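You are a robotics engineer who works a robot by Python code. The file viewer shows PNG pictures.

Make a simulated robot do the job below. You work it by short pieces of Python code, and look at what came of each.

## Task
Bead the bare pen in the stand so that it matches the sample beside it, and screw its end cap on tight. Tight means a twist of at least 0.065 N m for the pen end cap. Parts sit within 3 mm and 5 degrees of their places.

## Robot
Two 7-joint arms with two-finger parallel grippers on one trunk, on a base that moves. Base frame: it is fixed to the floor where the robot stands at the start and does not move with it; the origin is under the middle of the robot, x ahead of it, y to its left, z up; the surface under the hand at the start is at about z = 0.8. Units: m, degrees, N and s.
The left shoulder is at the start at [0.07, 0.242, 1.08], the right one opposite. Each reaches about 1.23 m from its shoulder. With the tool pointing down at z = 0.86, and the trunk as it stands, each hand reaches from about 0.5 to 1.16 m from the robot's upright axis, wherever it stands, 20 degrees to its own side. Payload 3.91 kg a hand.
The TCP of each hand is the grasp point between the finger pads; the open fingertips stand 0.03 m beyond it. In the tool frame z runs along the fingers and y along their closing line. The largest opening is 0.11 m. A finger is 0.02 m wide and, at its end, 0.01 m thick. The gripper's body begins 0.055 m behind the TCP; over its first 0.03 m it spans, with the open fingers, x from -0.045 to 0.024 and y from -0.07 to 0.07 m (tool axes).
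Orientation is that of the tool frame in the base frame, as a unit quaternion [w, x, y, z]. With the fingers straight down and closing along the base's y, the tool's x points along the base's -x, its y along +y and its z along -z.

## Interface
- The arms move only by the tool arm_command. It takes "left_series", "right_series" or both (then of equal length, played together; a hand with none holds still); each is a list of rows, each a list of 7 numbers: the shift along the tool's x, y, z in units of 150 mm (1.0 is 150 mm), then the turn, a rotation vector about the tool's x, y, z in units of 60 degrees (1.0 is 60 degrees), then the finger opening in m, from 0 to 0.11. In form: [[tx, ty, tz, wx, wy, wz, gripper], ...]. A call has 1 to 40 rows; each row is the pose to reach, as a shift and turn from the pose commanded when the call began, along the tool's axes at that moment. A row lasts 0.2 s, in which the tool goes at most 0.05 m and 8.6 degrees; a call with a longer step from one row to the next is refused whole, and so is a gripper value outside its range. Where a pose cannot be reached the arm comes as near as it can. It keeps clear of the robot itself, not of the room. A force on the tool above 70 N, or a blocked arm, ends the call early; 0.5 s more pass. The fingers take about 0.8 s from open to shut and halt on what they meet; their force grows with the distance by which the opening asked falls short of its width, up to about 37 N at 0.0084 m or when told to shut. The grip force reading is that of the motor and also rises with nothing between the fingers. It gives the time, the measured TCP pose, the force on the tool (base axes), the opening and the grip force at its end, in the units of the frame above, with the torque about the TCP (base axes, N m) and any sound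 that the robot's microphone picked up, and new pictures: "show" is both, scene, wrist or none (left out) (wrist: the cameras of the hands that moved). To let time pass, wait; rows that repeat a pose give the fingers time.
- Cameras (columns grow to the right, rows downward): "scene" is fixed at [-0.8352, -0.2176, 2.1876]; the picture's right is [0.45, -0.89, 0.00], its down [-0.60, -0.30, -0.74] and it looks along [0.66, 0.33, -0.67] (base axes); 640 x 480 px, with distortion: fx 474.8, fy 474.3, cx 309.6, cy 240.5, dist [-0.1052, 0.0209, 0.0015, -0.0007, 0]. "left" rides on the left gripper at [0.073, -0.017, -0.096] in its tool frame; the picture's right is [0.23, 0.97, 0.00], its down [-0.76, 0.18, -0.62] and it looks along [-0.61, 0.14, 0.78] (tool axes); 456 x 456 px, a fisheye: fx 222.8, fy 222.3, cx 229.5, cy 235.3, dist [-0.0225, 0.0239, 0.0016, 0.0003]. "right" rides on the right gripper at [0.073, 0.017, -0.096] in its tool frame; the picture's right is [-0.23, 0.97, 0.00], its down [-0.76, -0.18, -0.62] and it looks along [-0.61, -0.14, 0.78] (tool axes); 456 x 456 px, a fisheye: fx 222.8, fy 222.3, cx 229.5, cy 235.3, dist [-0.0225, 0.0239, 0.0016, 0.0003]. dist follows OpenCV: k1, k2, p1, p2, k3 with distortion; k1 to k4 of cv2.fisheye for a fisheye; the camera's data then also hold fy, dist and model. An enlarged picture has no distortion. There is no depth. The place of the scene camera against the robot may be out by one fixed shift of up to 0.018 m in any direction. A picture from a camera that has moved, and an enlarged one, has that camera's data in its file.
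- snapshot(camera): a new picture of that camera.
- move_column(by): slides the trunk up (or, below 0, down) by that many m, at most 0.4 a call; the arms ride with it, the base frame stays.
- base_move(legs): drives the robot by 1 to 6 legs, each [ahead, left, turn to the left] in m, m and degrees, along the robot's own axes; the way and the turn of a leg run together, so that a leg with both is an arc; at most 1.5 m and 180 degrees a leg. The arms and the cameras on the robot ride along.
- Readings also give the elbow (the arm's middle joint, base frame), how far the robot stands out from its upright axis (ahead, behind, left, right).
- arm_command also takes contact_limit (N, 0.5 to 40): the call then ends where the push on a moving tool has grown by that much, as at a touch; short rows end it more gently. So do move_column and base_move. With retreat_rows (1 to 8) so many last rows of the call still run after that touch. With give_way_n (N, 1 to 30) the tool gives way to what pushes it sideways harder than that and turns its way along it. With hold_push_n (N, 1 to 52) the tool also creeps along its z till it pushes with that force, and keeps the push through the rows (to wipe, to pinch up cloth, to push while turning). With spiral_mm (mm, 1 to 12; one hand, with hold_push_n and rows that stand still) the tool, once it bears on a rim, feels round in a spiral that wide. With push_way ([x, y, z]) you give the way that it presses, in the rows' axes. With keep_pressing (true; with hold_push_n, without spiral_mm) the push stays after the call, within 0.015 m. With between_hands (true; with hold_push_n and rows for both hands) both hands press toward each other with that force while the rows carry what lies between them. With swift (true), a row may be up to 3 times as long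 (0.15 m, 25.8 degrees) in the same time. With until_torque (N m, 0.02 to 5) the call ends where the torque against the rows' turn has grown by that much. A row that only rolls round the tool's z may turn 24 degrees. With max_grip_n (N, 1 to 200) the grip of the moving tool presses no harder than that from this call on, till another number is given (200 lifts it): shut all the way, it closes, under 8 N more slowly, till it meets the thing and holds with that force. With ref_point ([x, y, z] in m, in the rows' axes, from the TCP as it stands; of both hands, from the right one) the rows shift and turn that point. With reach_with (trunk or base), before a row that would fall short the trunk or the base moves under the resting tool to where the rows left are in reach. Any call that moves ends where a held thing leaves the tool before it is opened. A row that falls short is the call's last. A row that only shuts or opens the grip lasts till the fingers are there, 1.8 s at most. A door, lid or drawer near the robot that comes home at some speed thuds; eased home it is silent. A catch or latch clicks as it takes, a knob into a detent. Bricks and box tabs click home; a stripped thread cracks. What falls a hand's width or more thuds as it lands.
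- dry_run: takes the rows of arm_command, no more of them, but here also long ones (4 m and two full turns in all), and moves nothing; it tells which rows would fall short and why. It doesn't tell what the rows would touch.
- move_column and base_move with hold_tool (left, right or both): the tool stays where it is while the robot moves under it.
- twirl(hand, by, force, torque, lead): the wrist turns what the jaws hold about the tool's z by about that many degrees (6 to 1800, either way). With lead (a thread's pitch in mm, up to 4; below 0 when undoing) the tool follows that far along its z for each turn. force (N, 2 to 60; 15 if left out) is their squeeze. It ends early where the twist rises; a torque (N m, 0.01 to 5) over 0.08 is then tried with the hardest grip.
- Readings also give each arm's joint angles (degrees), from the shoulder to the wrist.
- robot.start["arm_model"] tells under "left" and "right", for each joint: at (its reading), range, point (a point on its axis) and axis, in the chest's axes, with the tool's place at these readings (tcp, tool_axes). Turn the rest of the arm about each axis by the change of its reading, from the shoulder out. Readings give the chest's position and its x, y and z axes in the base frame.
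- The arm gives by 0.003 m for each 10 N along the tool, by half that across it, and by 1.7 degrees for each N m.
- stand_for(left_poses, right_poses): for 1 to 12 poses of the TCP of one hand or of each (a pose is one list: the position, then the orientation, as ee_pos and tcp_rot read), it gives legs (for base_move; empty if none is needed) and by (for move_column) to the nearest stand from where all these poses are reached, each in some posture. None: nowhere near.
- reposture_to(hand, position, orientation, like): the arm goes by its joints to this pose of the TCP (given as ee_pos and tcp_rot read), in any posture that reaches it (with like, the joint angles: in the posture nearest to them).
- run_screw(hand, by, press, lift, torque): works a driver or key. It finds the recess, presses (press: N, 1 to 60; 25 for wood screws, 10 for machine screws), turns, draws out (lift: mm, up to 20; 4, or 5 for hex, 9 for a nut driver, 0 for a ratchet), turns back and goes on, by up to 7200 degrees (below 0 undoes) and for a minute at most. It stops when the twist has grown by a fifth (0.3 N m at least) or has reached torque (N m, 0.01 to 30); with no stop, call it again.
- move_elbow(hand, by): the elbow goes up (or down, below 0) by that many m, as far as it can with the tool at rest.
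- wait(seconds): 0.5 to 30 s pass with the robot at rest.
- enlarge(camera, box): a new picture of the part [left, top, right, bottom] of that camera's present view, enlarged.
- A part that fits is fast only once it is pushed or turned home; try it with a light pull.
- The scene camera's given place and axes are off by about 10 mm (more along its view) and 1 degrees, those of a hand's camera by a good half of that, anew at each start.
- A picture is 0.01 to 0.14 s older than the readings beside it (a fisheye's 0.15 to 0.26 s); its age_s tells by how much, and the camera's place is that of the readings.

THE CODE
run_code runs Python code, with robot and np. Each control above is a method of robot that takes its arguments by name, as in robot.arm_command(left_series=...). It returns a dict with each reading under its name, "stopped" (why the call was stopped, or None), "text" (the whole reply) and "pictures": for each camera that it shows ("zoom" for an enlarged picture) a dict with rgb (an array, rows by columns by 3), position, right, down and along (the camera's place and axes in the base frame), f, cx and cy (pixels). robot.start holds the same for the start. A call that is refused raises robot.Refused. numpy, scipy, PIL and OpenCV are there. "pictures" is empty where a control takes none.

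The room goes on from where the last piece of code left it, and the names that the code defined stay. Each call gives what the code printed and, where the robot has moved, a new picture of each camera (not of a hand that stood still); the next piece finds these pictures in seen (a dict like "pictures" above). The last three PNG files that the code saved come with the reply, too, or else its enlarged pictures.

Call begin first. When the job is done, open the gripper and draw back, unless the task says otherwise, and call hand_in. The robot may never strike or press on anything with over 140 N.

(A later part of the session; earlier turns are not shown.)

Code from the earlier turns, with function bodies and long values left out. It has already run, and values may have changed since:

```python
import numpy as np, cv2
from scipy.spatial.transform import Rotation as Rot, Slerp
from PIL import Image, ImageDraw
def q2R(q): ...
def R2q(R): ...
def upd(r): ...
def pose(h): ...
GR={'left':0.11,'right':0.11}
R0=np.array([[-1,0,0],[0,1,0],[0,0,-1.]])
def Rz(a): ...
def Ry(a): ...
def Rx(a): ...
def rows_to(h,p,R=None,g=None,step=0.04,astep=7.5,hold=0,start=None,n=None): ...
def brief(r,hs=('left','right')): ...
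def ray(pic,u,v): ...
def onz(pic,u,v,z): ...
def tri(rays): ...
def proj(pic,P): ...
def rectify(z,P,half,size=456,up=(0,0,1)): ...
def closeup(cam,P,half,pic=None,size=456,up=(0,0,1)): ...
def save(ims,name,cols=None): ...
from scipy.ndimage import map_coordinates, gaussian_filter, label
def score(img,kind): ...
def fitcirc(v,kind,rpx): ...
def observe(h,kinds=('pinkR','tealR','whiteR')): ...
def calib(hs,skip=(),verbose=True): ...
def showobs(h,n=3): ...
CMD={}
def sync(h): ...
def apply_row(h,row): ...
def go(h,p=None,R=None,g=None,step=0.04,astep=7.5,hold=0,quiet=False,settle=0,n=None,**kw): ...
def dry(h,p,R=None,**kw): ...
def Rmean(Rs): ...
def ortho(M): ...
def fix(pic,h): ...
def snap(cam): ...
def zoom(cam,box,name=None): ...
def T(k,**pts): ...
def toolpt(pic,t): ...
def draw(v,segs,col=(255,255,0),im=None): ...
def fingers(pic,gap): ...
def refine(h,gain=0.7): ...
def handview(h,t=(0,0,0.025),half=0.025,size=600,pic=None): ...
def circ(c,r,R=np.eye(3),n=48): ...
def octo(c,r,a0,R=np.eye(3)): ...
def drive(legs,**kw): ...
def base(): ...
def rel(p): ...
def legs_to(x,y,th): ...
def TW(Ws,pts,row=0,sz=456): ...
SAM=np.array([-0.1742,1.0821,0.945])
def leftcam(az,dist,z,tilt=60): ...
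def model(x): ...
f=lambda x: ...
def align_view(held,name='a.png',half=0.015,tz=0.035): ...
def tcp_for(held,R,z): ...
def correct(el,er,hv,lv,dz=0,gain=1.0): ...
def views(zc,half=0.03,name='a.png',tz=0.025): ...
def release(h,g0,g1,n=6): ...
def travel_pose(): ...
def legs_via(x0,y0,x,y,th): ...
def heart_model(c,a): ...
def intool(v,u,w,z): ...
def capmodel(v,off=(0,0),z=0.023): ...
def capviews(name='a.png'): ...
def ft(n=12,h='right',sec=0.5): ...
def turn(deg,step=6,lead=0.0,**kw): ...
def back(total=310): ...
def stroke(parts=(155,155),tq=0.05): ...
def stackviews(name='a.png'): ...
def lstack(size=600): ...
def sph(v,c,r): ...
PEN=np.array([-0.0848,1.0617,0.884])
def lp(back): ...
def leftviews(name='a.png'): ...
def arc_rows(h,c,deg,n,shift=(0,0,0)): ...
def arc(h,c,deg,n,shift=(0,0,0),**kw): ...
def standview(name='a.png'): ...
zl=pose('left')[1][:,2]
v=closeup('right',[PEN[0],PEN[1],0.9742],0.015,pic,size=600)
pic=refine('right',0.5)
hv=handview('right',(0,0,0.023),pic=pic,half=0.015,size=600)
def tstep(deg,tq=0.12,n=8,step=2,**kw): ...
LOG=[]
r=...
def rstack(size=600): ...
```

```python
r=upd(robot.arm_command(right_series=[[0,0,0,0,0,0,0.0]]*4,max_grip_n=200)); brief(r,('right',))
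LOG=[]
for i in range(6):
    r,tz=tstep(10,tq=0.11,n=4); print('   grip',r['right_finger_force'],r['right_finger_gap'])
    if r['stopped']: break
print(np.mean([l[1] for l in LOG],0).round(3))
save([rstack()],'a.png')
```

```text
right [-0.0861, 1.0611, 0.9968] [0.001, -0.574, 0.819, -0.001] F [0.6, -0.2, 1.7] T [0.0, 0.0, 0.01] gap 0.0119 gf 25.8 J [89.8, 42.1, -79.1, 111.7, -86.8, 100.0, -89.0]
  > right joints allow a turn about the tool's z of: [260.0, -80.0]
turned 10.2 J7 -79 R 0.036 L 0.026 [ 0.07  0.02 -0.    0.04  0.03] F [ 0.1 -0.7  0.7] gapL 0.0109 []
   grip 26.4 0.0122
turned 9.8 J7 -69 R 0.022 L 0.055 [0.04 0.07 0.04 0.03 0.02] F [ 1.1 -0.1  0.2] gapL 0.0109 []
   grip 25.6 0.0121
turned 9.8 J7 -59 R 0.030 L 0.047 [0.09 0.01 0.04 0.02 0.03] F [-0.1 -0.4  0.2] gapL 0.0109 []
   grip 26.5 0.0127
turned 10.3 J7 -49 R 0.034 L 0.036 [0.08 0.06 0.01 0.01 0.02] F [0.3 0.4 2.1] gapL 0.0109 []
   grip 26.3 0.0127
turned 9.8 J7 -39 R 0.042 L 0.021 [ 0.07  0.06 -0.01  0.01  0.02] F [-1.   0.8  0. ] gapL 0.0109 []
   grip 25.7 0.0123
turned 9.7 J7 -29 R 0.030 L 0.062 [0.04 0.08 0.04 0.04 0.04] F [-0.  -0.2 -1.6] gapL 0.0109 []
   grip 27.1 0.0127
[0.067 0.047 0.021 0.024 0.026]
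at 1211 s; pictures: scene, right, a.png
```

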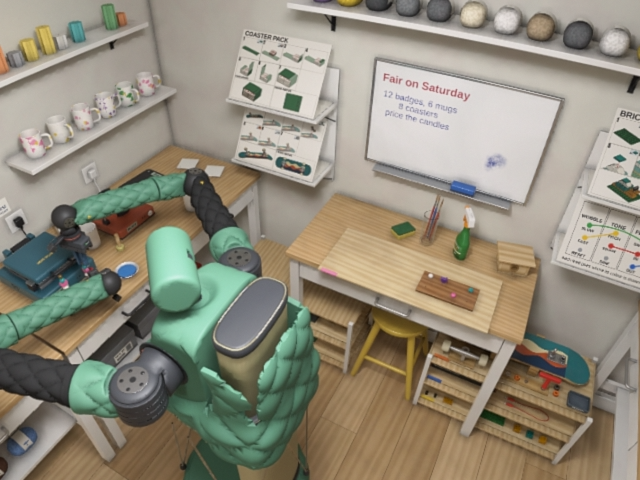

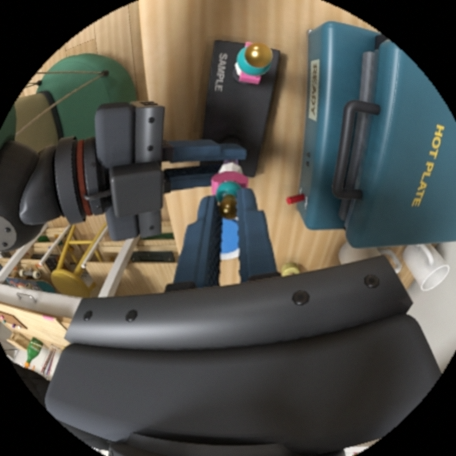

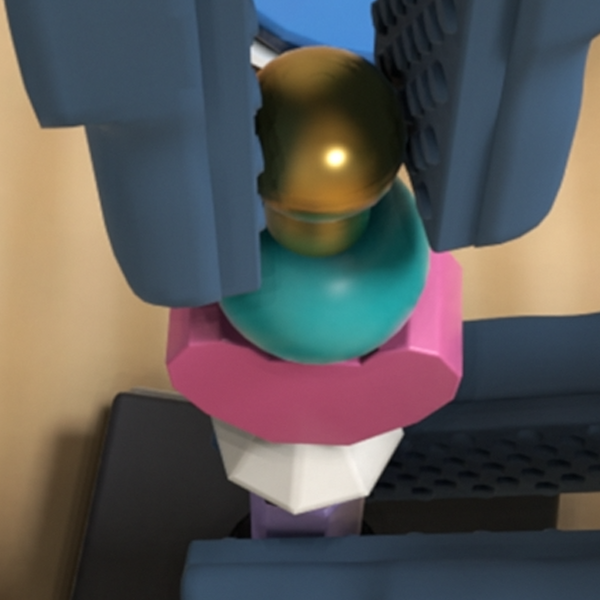

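```python
release('right',0.013,0.022,n=3)
turn(-90,step=12); upd(robot.wait(seconds=0.6))
hv=handview('right',(0,0,0.023),half=0.015,size=600)
save([draw(hv,capmodel(hv,z=0.023))],'b.png')
go('right',g=0.016,hold=1,quiet=True)
go('right',g=0.0,hold=5,max_grip_n=200,settle=0.5)
LOG=[]; ims=[rstack(450)]
for i in range(4):
    r,tz=tstep(10,tq=0.13,n=4); print('   grip',r['right_finger_force'],r['right_finger_gap'])
    if r['stopped']: break
print(np.mean([l[1] for l in LOG],0).round(3))
ims.append(rstack(450))
save(ims,'a.png')
```

```text
right [-0.0853, 1.0621, 0.9982] [-0.001, -0.084, 0.997, -0.001] F [0.6, 0.5, 0.7] T [-0.03, 0.01, 0.02] gap 0.0224 gf 0.2 J [90.7, 42.5, -81.3, 111.9, -86.4, 98.1, -28.9]
  > right joints allow a turn about the tool's z of: [200.0, -140.0]
right [-0.0856, 1.0611, 0.9978] [0.0, 0.765, -0.643, 0.001] F [0.1, -0.4, 0.4] T [0.01, 0.01, -0.04] gap 0.0224 gf 0.1 J [88.5, 42.1, -78.6, 111.8, -87.6, 100.0, -119.0]
  > right joints allow a turn about the tool's z of: [290.0, -50.0]
turned [  0.1  -0.2 -90.3]
right [-0.0861, 1.0623, 0.9984] [0.001, 0.763, -0.646, 0.001] F [0.9, 0.1, -0.5] T [0.0, -0.06, 0.03] gap 0.0124 gf 36.7 J [88.5, 42.0, -78.6, 111.7, -87.5, 100.0, -118.7]
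  > right joints allow a turn about the tool's z of: [290.0, -50.0]
turned 9.7 J7 -109 R 0.044 L 0.054 [0.06 0.04 0.07 0.03 0.04] F [ 0.9 -0.2  1.9] gapL 0.0109 []
   grip 36.5 0.0115
turned 10.0 J7 -99 R 0.058 L 0.031 [0.09 0.03 0.04 0.02 0.04] F [1.2 1.3 0.1] gapL 0.0109 []
   grip 37.4 0.0121
turned 10.0 J7 -89 R 0.024 L 0.055 [0.07 0.04 0.03 0.03 0.03] F [1.9 0.3 2. ] gapL 0.0109 []
   grip 36.9 0.0123
turned 9.9 J7 -79 R 0.048 L 0.044 [0.11 0.04 0.01 0.03 0.04] F [ 1.6 -0.4  0. ] gapL 0.0109 []
   grip 36.8 0.0117
[0.083 0.035 0.039 0.027 0.039]
at 1233 s; pictures: scene, right, b.png, a.png
```

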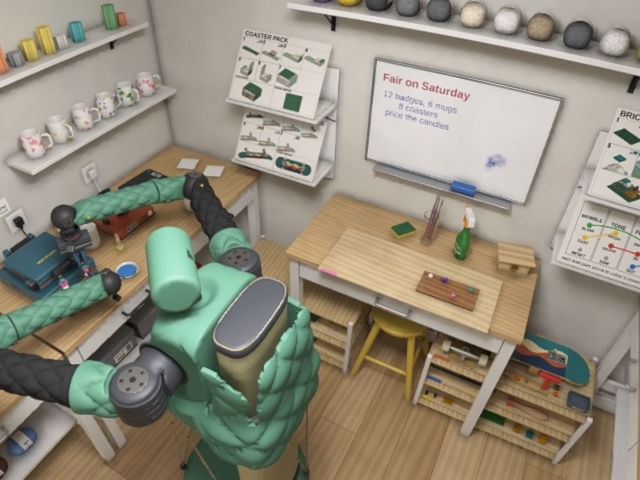

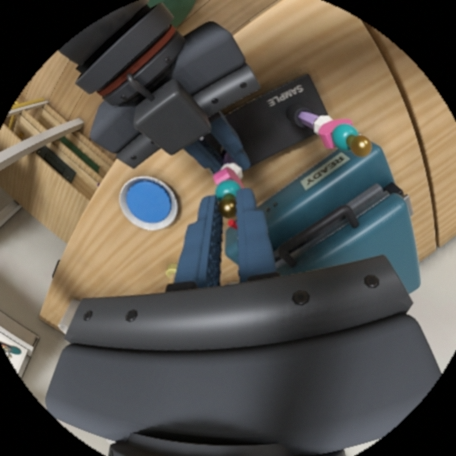

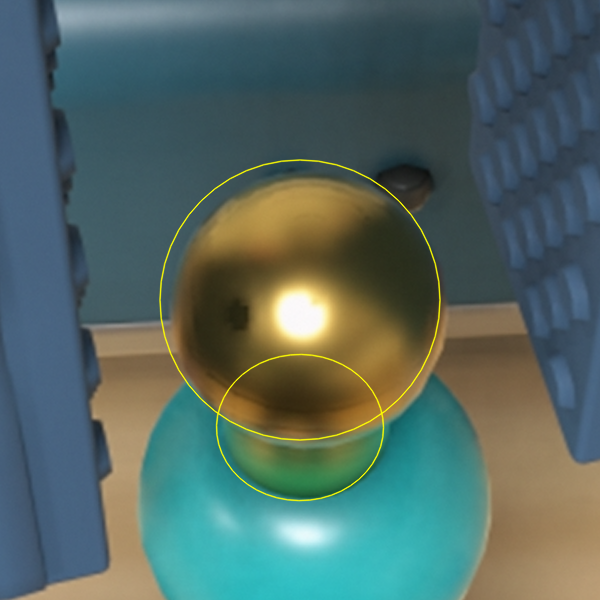

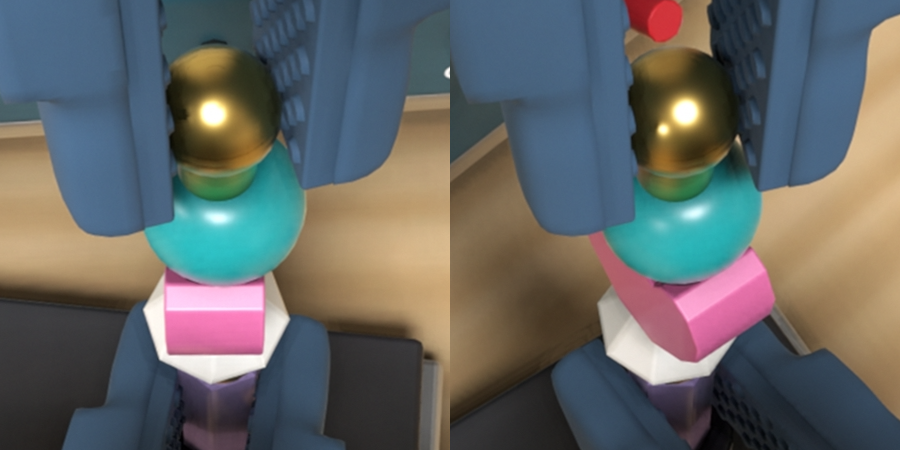

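```python
def ballzoom():
    z=robot.enlarge(camera='right',box=[210,188,248,226])['pictures']['zoom']
    return z['rgb']
BZ=[ballzoom()]
for i in range(5):
    tstep(3,tq=0.13,n=1,step=1.5); BZ.append(ballzoom())
save(BZ,'a.png',3)
```

```text
turned 2.8 J7 -76 R 0.080 L 0.084 [0.1  0.06] F [ 0.9 -0.6  0.3] gapL 0.0109 []
turned 2.7 J7 -73 R 0.085 L 0.043 [0.09 0.04] F [0.4 0.8 2.2] gapL 0.0109 []
turned 2.9 J7 -70 R 0.070 L 0.079 [0.11 0.04] F [-0.6 -1.3  2. ] gapL 0.0109 []
turned 2.8 J7 -67 R 0.095 L 0.076 [0.12 0.06] F [ 1.7 -0.2  0.5] gapL 0.0109 []
turned 2.8 J7 -64 R 0.070 L 0.078 [0.09 0.05] F [1.6 1.2 0. ] gapL 0.0109 []
at 1239 s; pictures: scene, right, a.png
```

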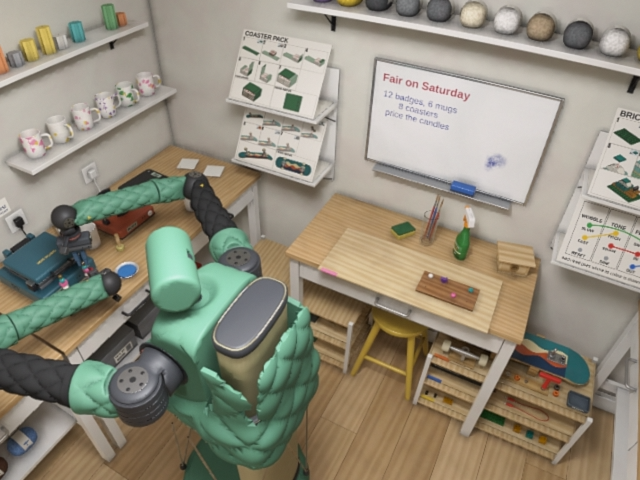

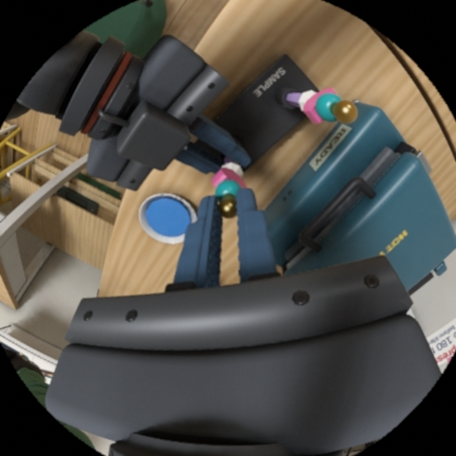

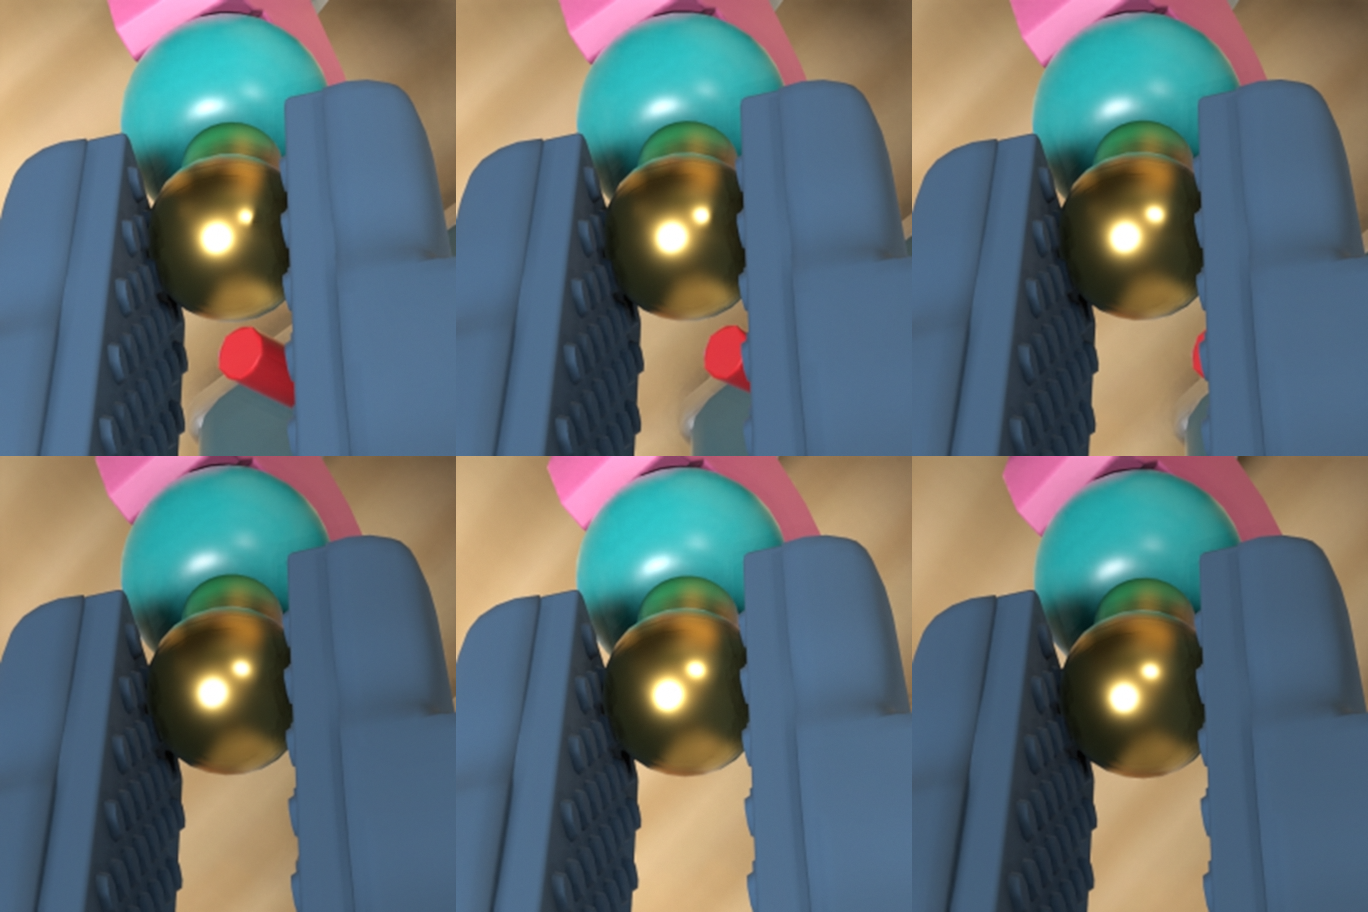

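```python
prof=[]
for im in BZ:
    g=gaussian_filter(im[...,2].astype(float),0.7)
    c=np.array([229.,238.]); pts=[]; ang=np.radians(np.arange(52,122,1.0))
    for a in ang:
        rr=np.arange(74,90,0.1); s_=map_coordinates(g,[c[1]+rr*np.sin(a),c[0]+rr*np.cos(a)],order=3)
        d=np.gradient(s_); w=np.clip(d-0.5*d.max(),0,None); pts.append((w*rr).sum()/w.sum())
    pts=np.array(pts); A=np.stack([np.ones_like(ang),np.cos(ang),np.sin(ang)],1)
    prof.append(pts-A@np.linalg.lstsq(A,pts,rcond=None)[0])
prof=np.array(prof)
img=np.full((720,760,3),255,np.uint8)
for i,pf in enumerate(prof):
    cv2.polylines(img,[np.stack([30+10*np.arange(len(pf)),60+115*i-pf*100],1).astype(np.int32)],False,(0,0,200),2)
    cv2.line(img,(30,60+115*i),(730,60+115*i),(180,180,180),1)
Image.fromarray(img).save('a.png'); print(np.corrcoef(prof).round(2))
```

```text
[[ 1.    0.8   0.55 -0.26 -0.39 -0.31]
 [ 0.8   1.    0.8  -0.02 -0.26 -0.31]
 [ 0.55  0.8   1.    0.29 -0.21 -0.32]
 [-0.26 -0.02  0.29  1.    0.67 -0.44]
 [-0.39 -0.26 -0.21  0.67  1.   -0.28]
 [-0.31 -0.31 -0.32 -0.44 -0.28  1.  ]]
at 1239 s; pictures: a.png
```

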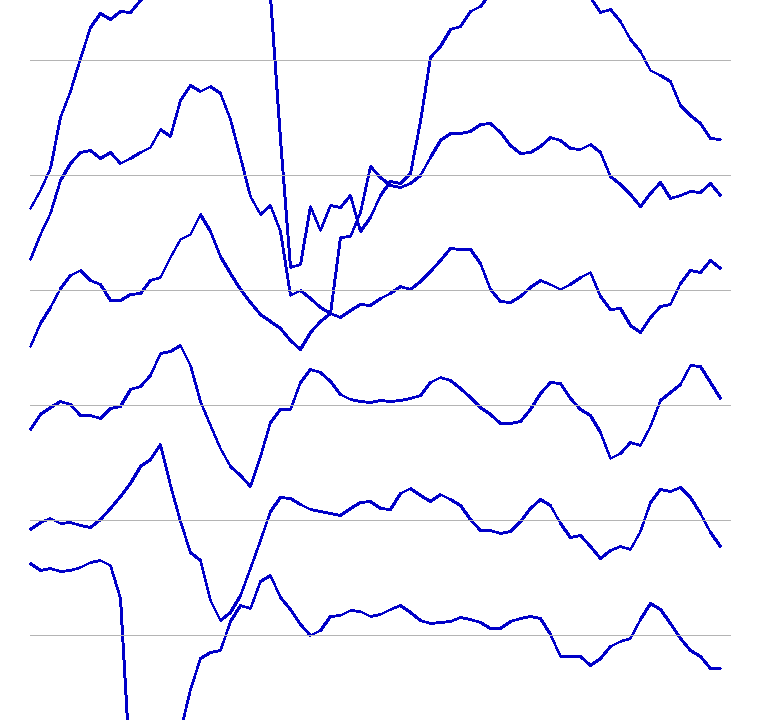

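```python
release('right',0.013,0.036,n=5)
p,R=CMD['right']=pose('right')
go('right',[PEN[0],PEN[1],1.02],Rz(45)@R0,step=0.01,settle=0.6,quiet=True)
go('right',[PEN[0],PEN[1],1.02],Rz(-10)@R0,settle=0.8,quiet=True)
pr=refine('right',0.6)
a=closeup('right',[PEN[0],PEN[1],0.94],0.022,pr,size=700); b=closeup('right',[SAM[0],SAM[1],0.945],0.025,pr,size=700,up=(0,1,0))
save([a,b],'a.png')
```

```text
right [-0.0851, 1.0615, 0.9978] [-0.001, -0.38, 0.925, -0.001] F [-0.3, -0.2, 0.0] T [-0.03, 0.03, -0.02] gap 0.0365 gf 0.1 J [88.3, 42.0, -78.3, 111.8, -87.7, 100.3, -63.8]
  > right joints allow a turn about the tool's z of: [230.0, -100.0]
  refine d(mm) [-0.5 -0.9 -0.9] deg [-0.1  -0.08  0.22]
at 1245 s; pictures: scene, right, a.png
```

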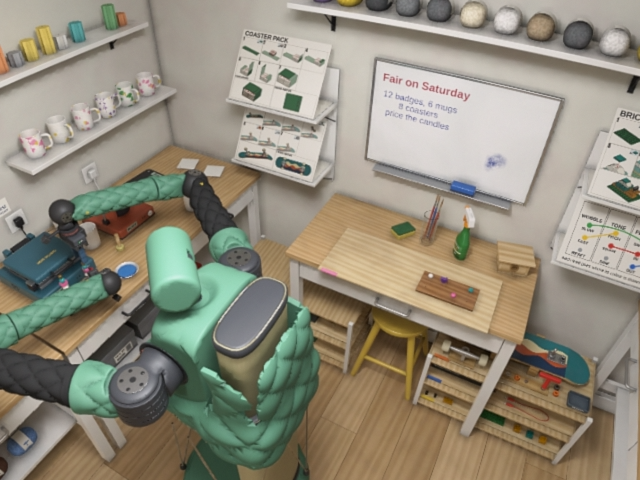

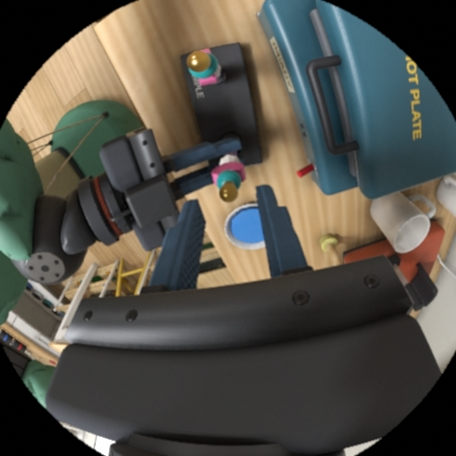

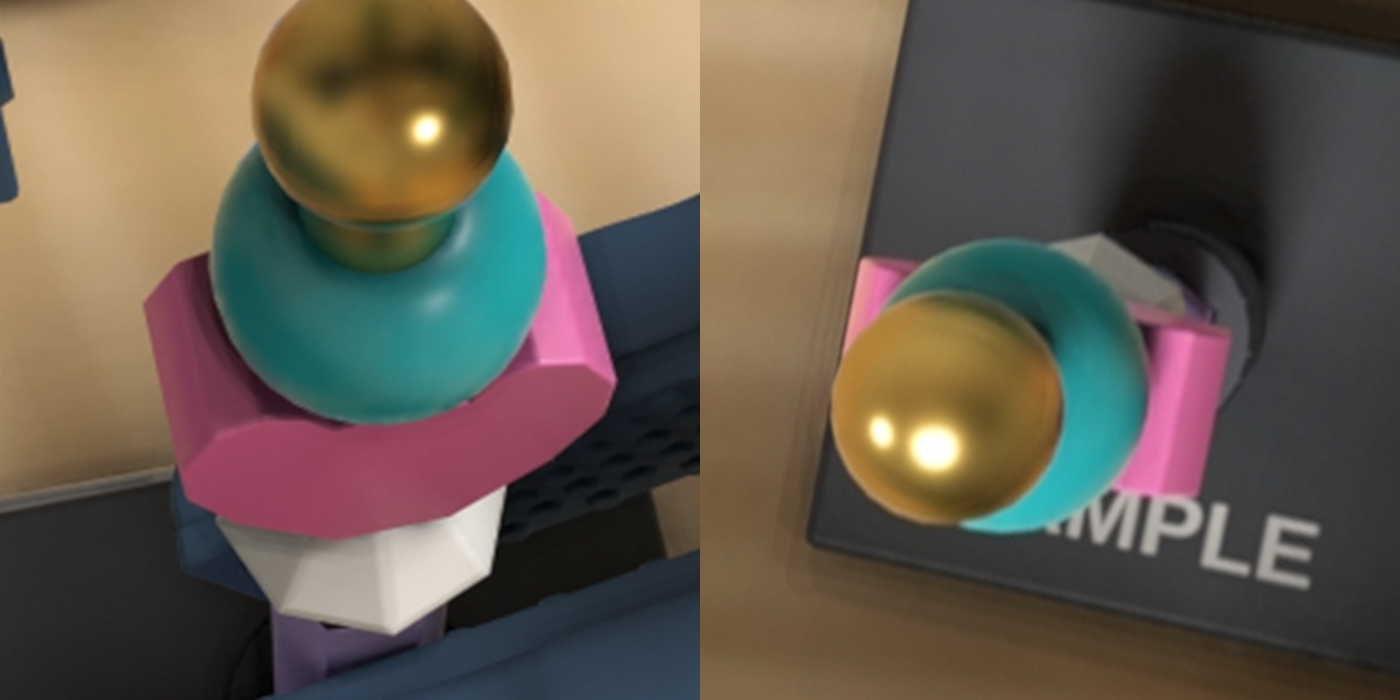

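```python
def ang(v,p,q,z):
    d=onz(v,*q,z)-onz(v,*p,z); return np.degrees(np.arctan2(d[1],d[0]))%360, np.linalg.norm(d)
print('heart',ang(a,(181,476),(615,379),0.9415),ang(a,(216,437),(573,363),0.9465),ang(a,(145,303),(181,476),0.9415))
print('stand',ang(b,(1320-700,660),(812-700,545),0.822),ang(b,(910-700,2),(808-700,540),0.822))
cs=np.array([onz(a,u,w,0.9155) for u,w in [(280,614),(394,634),(491,571)]]); print(cs, np.degrees(np.arctan2(*(cs-PEN)[:,[1,0]].T))%45)
print([ (ang(a,p,q,0.9155)[0]+22.5)%45 for p,q in [((280,614),(394,634)),((394,634),(491,571))]])
hc=(onz(a,181,476,0.9415)+onz(a,615,379,0.9415))/2; print(hc)
```

```text
heart (np.float64(260.25790399343884), np.float64(0.027559762735542163)) (np.float64(259.36017948982317), np.float64(0.022021877777747553)) (np.float64(168.99814013024658), np.float64(0.011844907294164007))
stand (np.float64(168.2756062346086), np.float64(0.06431078878911278)) (np.float64(258.8588239960781), np.float64(0.06775057477511219))
[[-0.0916  1.0698  0.9155]
 [-0.096   1.0632  0.9155]
 [-0.0945  1.0552  0.9155]] [39.9328 37.4528 33.8963]
[np.float64(33.88741691207582), np.float64(33.32786120732703)]
[-0.0914  1.0612  0.9415]
at 1245 s; pictures: none, as the robot has not moved
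```

```python
Rq=Rz(-10.4)@R0
HC=np.array([-0.0853,1.0621,0.94])
go('right',[HC[0],HC[1],0.985],Rq,g=0.036,step=0.005,contact_limit=3,settle=0.6,quiet=True)
refine('right',0.5)
r=go('right',[HC[0],HC[1],0.963],Rq,step=0.002,contact_limit=2.5,settle=0.8)
pic=refine('right',0.5)
hv=handview('right',(0,0,0.02),pic=pic,half=0.03,size=700)
save([draw(hv,fingers(hv,0.036))],'a.png')
zoom('scene',[50,240,130,300],'b.png');
```

```text
refine d(mm) [-1.4  0.   0.2] deg [-0.14  0.04  0.15]
right [-0.0844, 1.0638, 0.9626] [0.0, 0.092, 0.996, 0.003] F [-0.3, 0.5, -0.6] T [-0.01, 0.0, 0.04] gap 0.0365 gf 0.0 J [86.0, 42.4, -79.3, 112.2, -90.5, 98.3, -8.9]
  > right joints allow a turn about the tool's z of: [180.0, -160.0]
  refine d(mm) [ 1.   1.5 -0.7] deg [ 0.26 -0.03 -0.19]
at 1251 s; pictures: scene, right, a.png, b.png
```

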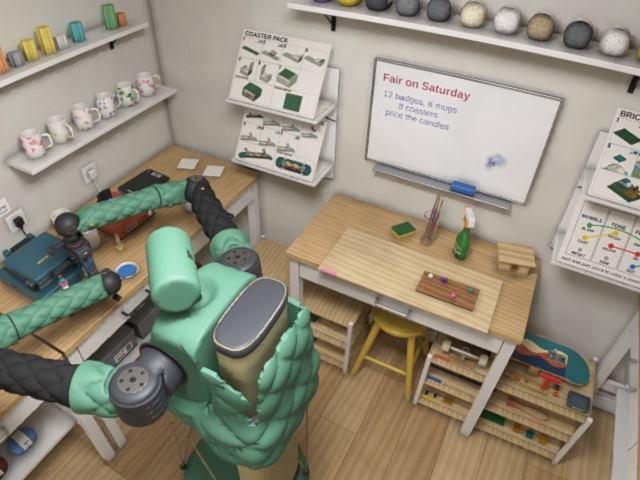

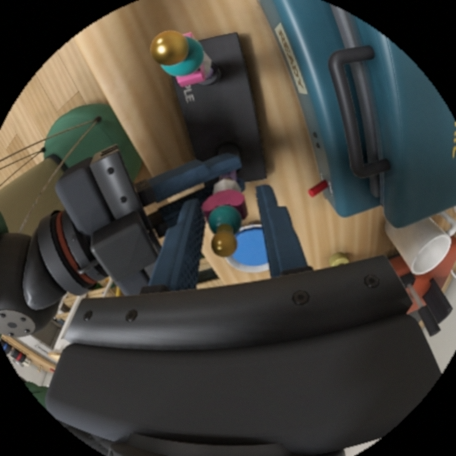

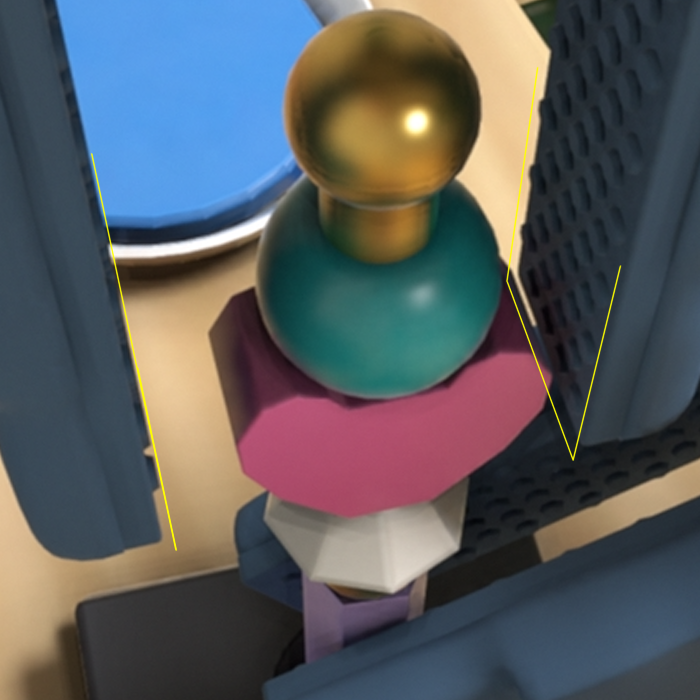

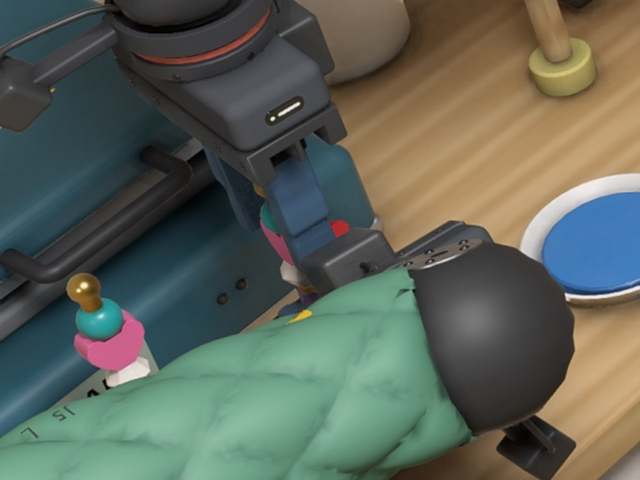

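```python
zt=hv['tool'][0][2]
o1=intool(hv,379,277,zt-0.9535); o2=intool(hv,383,109,zt-0.9745); print(o1,o2)
off=(o1+o2)/2
p,R=CMD['right']; go('right',p+0.8*R@np.r_[off[:2],0],R,n=3,contact_limit=3,settle=0.8)
hv=handview('right',(0,0,0.02),half=0.03,size=700)
p,R=hv['tool']
save([draw(hv,fingers(hv,0.036)+[sph(hv,p+R@np.array([0,0,p[2]-0.9535]),0.01),sph(hv,p+R@np.array([0,0,p[2]-0.9745]),0.007)])],'a.png')
```

```text
[ 0.0008 -0.0022  0.0088] [ 0.0013 -0.002  -0.0122]
right [-0.0855, 1.0619, 0.9625] [0.0, 0.092, 0.996, 0.003] F [0.8, 0.2, 0.6] T [0.01, -0.02, -0.03] gap 0.0365 gf 0.1 J [85.9, 42.3, -79.3, 112.3, -90.6, 98.3, -8.7]
  > right joints allow a turn about the tool's z of: [180.0, -160.0]
at 1253 s; pictures: scene, a.png
```

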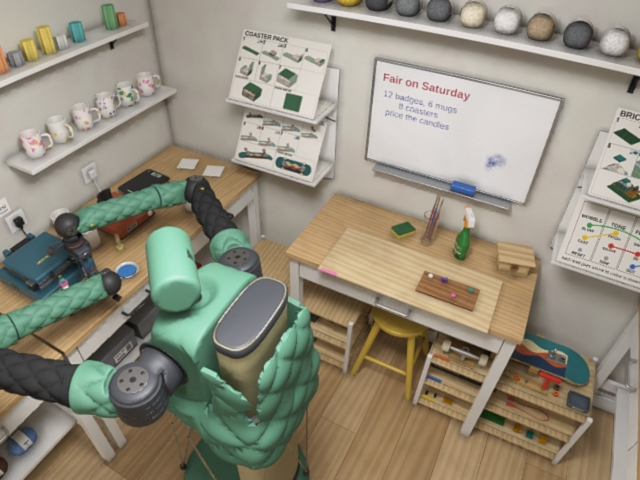

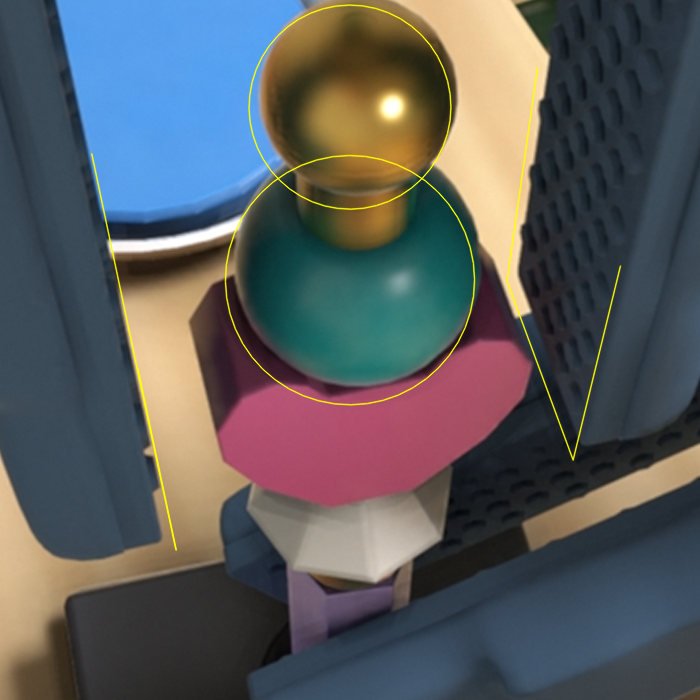

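```python
go('right',g=0.031,hold=1,quiet=True)
go('right',g=0.0,hold=3,max_grip_n=15,settle=0.5)
LOG=[]; ims=[]
def wview(size=450):
    pr=snap('right'); return closeup('right',[PEN[0],PEN[1],0.928],0.022,pr,size=size)
ims.append(wview())
for i in range(3):
    r,tz=tstep(15,tq=0.13,n=3); ims.append(wview())
    if r['stopped'] or np.linalg.norm(r['right_ft_force'])>8: break
save(ims,'a.png')
```

```text
right [-0.086, 1.061, 0.9627] [0.0, 0.092, 0.996, 0.003] F [-1.4, -0.3, 1.9] T [0.01, 0.0, 0.0] gap 0.0266 gf 13.6 J [86.0, 42.3, -79.3, 112.4, -90.5, 98.3, -8.6]
  > right joints allow a turn about the tool's z of: [180.0, -160.0]
turned 0.9 J7 -8 R -0.033 L -0.037 [-0.05 -0.02 -0.04 -0.03] F [-1.2  1.5  1.8] gapL 0.0109 ['stopped in row 2 (right hand): the torque grew by the amount asked; the commanded pose is now the measured one']
at 1258 s; pictures: scene, right, a.png
```

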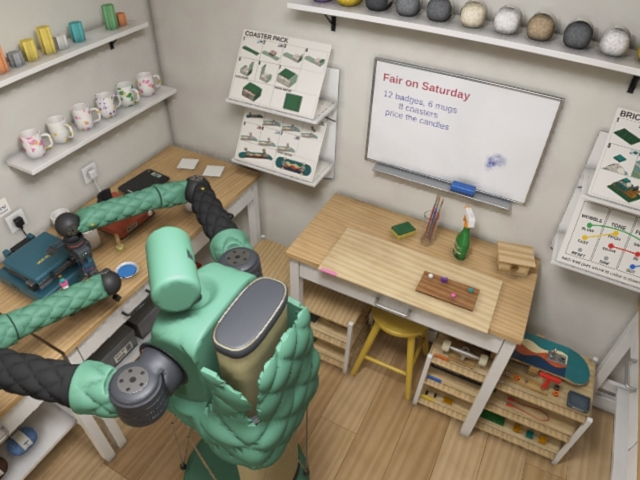

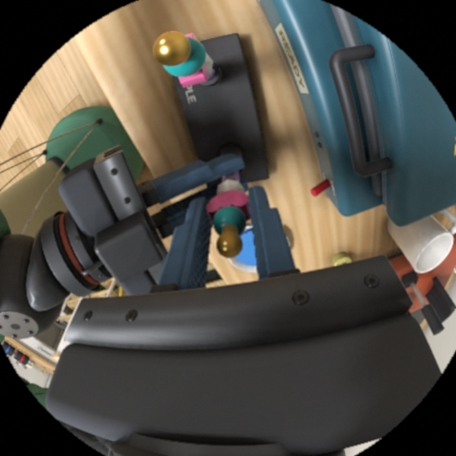

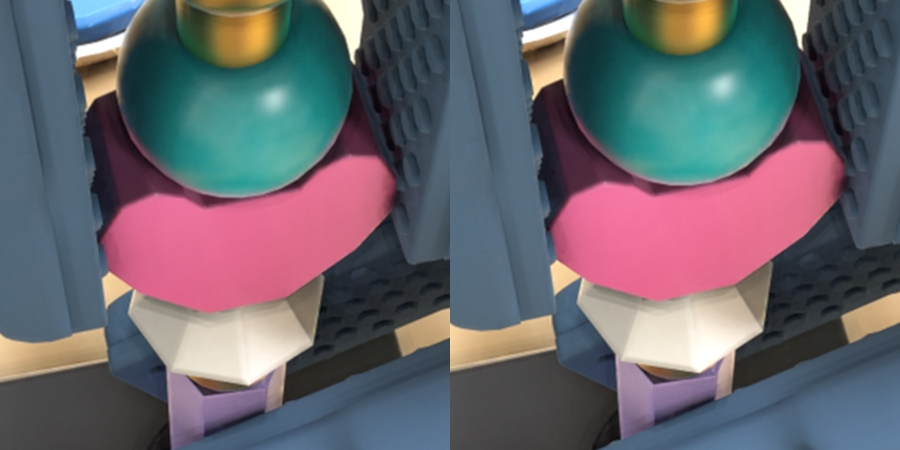

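```python
r,tz=tstep(6,tq=0.14,n=6,step=0.25)
r,tz=tstep(6,tq=0.14,n=6,step=0.25) if not r['stopped'] else (r,tz)
save([wview(600)],'a.png')
```

```text
turned 1.0 J7 -7 R -0.011 L -0.006 [-0.01 -0.03  0.01  0.01 -0.02 -0.02 -0.  ] F [-1.5  1.9  0.1] gapL 0.0109 ['stopped in row 7 (right hand): the torque grew by the amount asked; the commanded pose is now the measured one']
at 1263 s; pictures: scene, a.png
```

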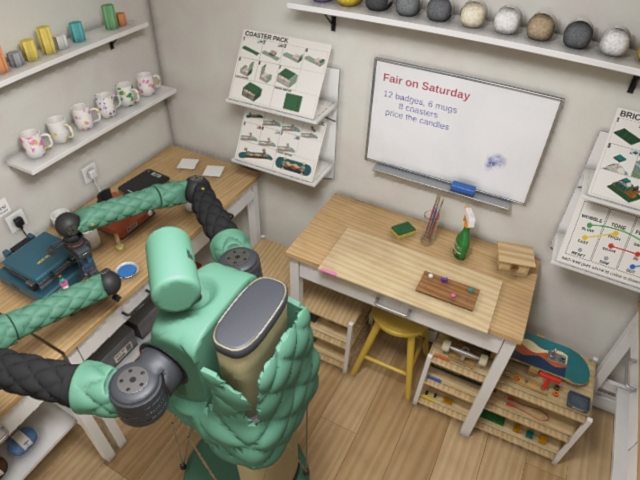

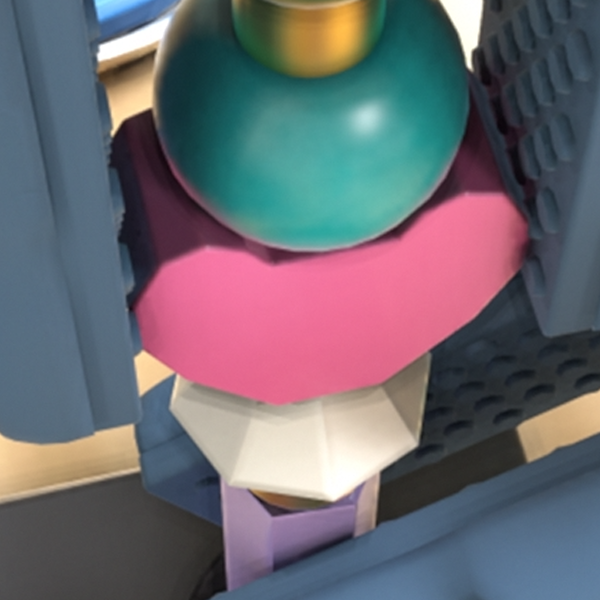

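```python
y0=pose('right')[1]
def yawof(h='right'):
    R=pose(h)[1]; return np.degrees(np.arctan2(-R[1,0],-R[0,0]))
for i in range(6):
    r,tz=tstep(1.0,tq=0.25,n=3,step=0.5); print('   yaw %.1f gap %s'%(yawof(),r['right_finger_gap']))
    if r['stopped'] or tz>0.17: break
save([wview(600)],'a.png')
```

```text
turned 0.3 J7 -7 R 0.087 L 0.079 [0.15 0.11 0.05 0.03] F [0.2 3.4 1.6] gapL 0.0109 []
   yaw -13.3 gap 0.0266
turned 0.7 J7 -5 R 0.043 L 0.050 [0.12 0.05 0.02 0.  ] F [-0.3  0.9  1.5] gapL 0.0109 []
   yaw -14.1 gap 0.0266
turned 0.8 J7 -4 R 0.117 L 0.078 [0.17 0.12 0.07 0.03] F [-1.4  1.3  0.2] gapL 0.0109 []
   yaw -15.4 gap 0.0266
turned 0.7 J7 -3 R 0.110 L 0.086 [0.17 0.12 0.06 0.04] F [-1.4  1.9  1.3] gapL 0.0109 []
   yaw -16.2 gap 0.0266
turned 0.8 J7 -2 R 0.105 L 0.071 [0.14 0.11 0.04 0.06] F [-2.4  1.6  2. ] gapL 0.0109 []
   yaw -17.4 gap 0.0266
turned 0.8 J7 -1 R 0.117 L 0.075 [0.15 0.11 0.08 0.05] F [-0.6  2.9  2. ] gapL 0.0109 []
   yaw -18.4 gap 0.0267
at 1276 s; pictures: scene, right, a.png
```

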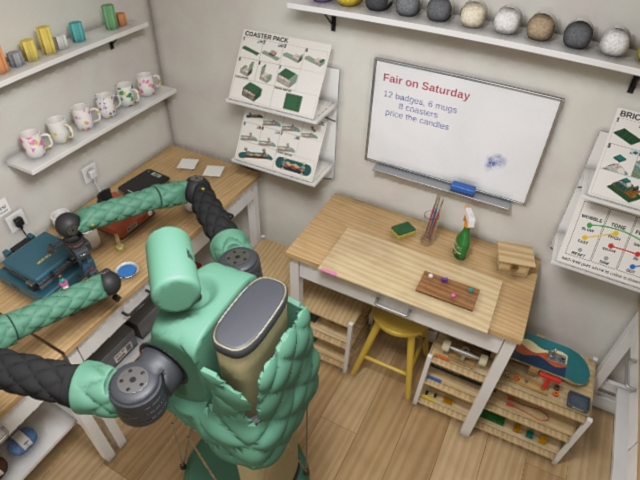

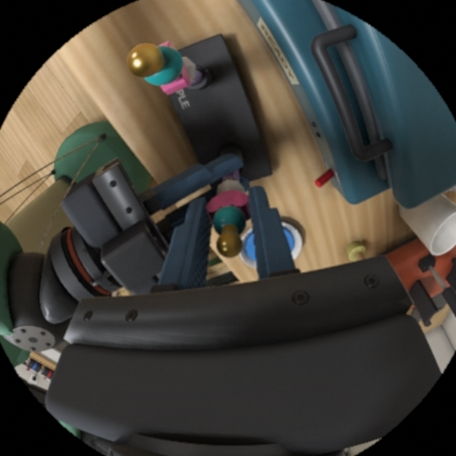

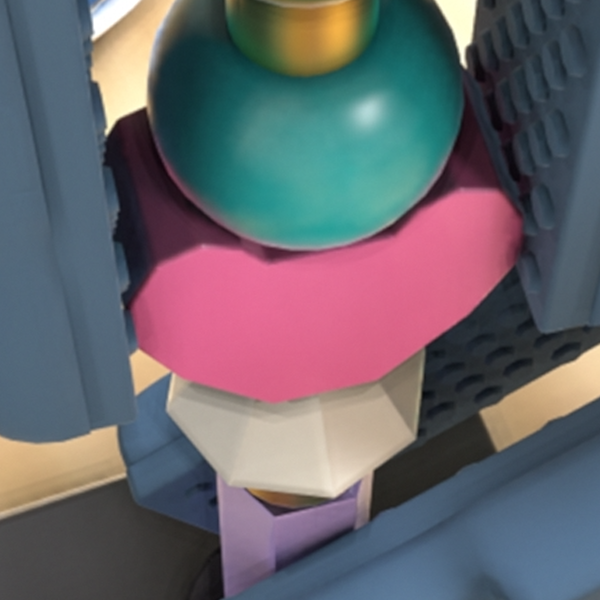

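```python
release('right',0.028,0.036,n=3)
sync('right'); p,R=CMD['right']
r=go('right',[p[0],p[1],0.997],R,step=0.003,contact_limit=3,quiet=True)
r=go('right',None,R,g=0.024,hold=2,quiet=True)
turn(-75,step=10); turn(-72,step=10); upd(robot.wait(seconds=0.6))
pic=refine('right',0.5)
hv=handview('right',(0,0,0.023),pic=pic,half=0.015,size=600); print(hv['tool'][0])
save([draw(hv,capmodel(hv,z=0.023)),rstack()],'a.png')
```

```text
right [-0.086, 1.0604, 0.964] [-0.003, 0.159, 0.987, 0.002] F [0.0, 0.3, -0.6] T [-0.02, 0.02, 0.02] gap 0.0356 gf 0.1 J [85.7, 42.5, -78.9, 112.6, -90.6, 98.2, -0.9]
  > right joints allow a turn about the tool's z of: [170.0, -170.0]
right [-0.0853, 1.0613, 0.9962] [0.001, -0.477, 0.879, 0.001] F [0.2, 0.5, 0.5] T [-0.02, 0.02, 0.0] gap 0.0245 gf 0.1 J [86.4, 41.9, -76.1, 112.1, -89.0, 101.4, -75.8]
  > right joints allow a turn about the tool's z of: [250.0, -90.0]
turned [  0.2  -0.5 -75.3]
right [-0.0851, 1.0617, 0.9978] [-0.001, 0.902, -0.432, -0.004] F [-0.3, 0.3, -0.9] T [0.02, 0.0, 0.0] gap 0.0245 gf 0.2 J [85.4, 41.8, -74.8, 112.0, -89.3, 102.0, -148.0]
  > right joints allow a turn about the tool's z of: [320.0, -20.0]
turned [ -0.4  -0.2 -71.8]
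  refine d(mm) [ 0.4 -1.3 -0.8] deg [-0.05  0.01 -0.21]
[-0.0847  1.0604  0.997 ]
at 1286 s; pictures: scene, right, a.png
```

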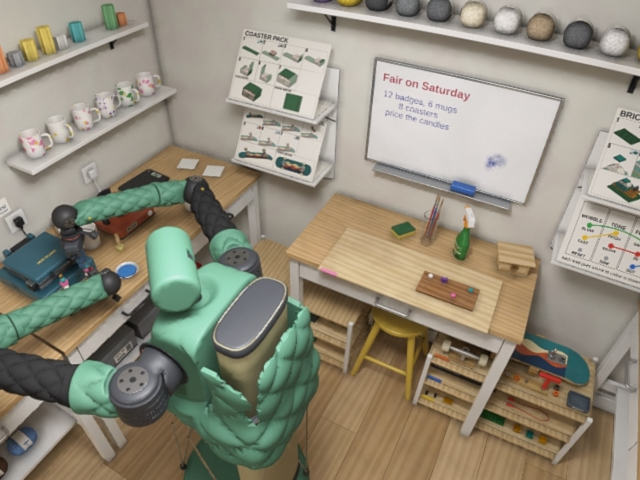

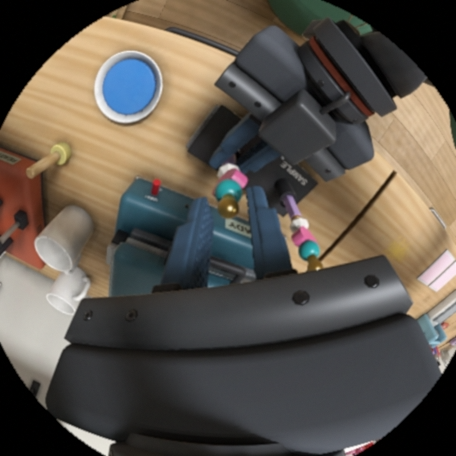

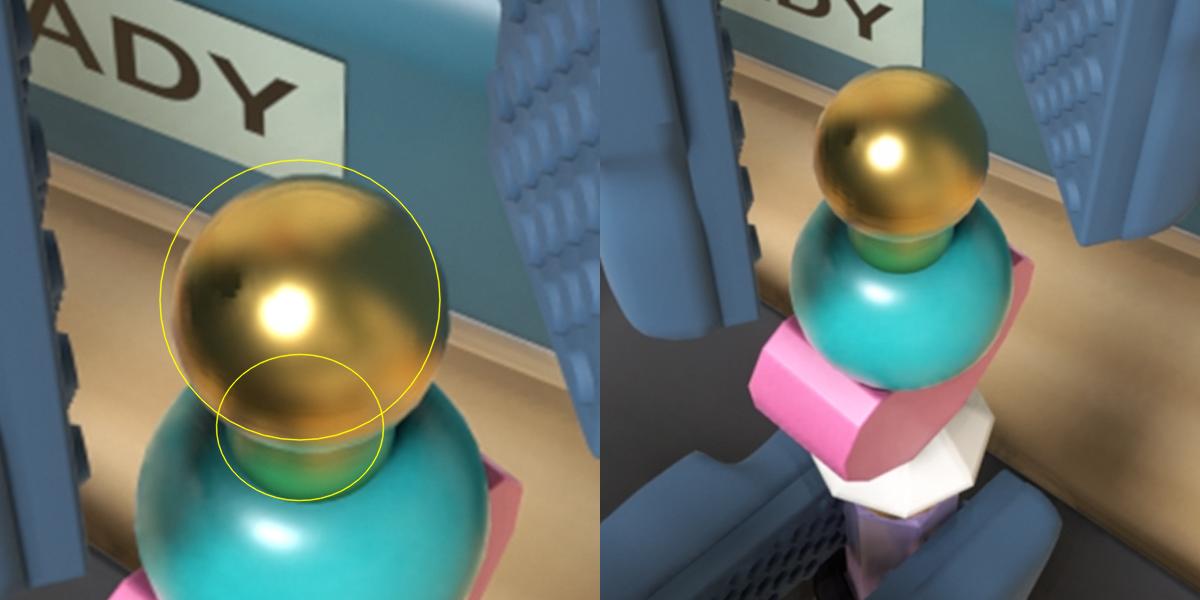

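```python
off=intool(hv,311,312,0.0232); print(off)
p,R=CMD['right']; go('right',p+R@np.r_[0.7*off[:2],0.001],R,n=2,settle=0.5,quiet=True)
go('right',g=0.016,hold=1,quiet=True)
go('right',g=0.0,hold=5,max_grip_n=200,settle=0.5)
LOG=[]; ims=[]
for i in range(6):
    r,tz=tstep(20,tq=0.2,n=8,step=0.5); print('   grip',r['right_finger_force'],r['right_finger_gap'],'yaw %.1f'%yawof())
    if r['stopped'] or tz>0.09: break
print(np.mean([l[1] for l in LOG],0).round(3))
a=rstack(700); save([a],'a.png')
```

```text
[ 0.0007 -0.0004  0.0232]
right [-0.0844, 1.0614, 0.9965] [-0.001, 0.901, -0.434, -0.002] F [-1.0, 1.6, -0.7] T [0.01, 0.03, 0.0] gap 0.0116 gf 37.0 J [85.4, 41.8, -75.0, 112.1, -89.5, 102.0, -147.7]
  > right joints allow a turn about the tool's z of: [320.0, -20.0]
turned 19.8 J7 -128 R 0.038 L 0.018 [ 0.05 -0.01  0.03  0.04  0.04  0.01  0.02  0.03  0.04] F [0.  0.7 0.1] gapL 0.0109 []
   grip 37.0 0.0116 yaw 108.6
turned 19.6 J7 -108 R 0.046 L 0.042 [0.12 0.05 0.01 0.03 0.04 0.04 0.02 0.03 0.05] F [-0.8  0.5 -0.1] gapL 0.0109 []
   grip 37.7 0.0116 yaw 88.9
turned 20.2 J7 -88 R 0.048 L 0.042 [0.08 0.03 0.04 0.02 0.05 0.06 0.05 0.04 0.05] F [-0.2  0.9 -0.1] gapL 0.0109 []
   grip 37.2 0.012 yaw 68.7
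turned 20.0 J7 -68 R 0.031 L 0.031 [0.07 0.04 0.02 0.02 0.03 0.03 0.02 0.01 0.03] F [ 1.4 -0.3  1.9] gapL 0.0109 []
   grip 36.7 0.0116 yaw 48.7
turned 20.0 J7 -48 R 0.032 L 0.043 [0.06 0.04 0.04 0.01 0.04 0.03 0.02 0.03 0.06] F [ 0.4 -0.6  0.1] gapL 0.0109 []
   grip 36.5 0.0123 yaw 28.7
turned 19.9 J7 -28 R 0.043 L 0.036 [0.08 0.04 0.05 0.03 0.01 0.03 0.06 0.01 0.05] F [ 1.3 -0.   0.2] gapL 0.0109 []
   grip 36.8 0.0117 yaw 8.8
[0.077 0.03  0.03  0.022 0.037 0.036 0.033 0.024 0.049]
at 1375 s; pictures: scene, right, a.png
```

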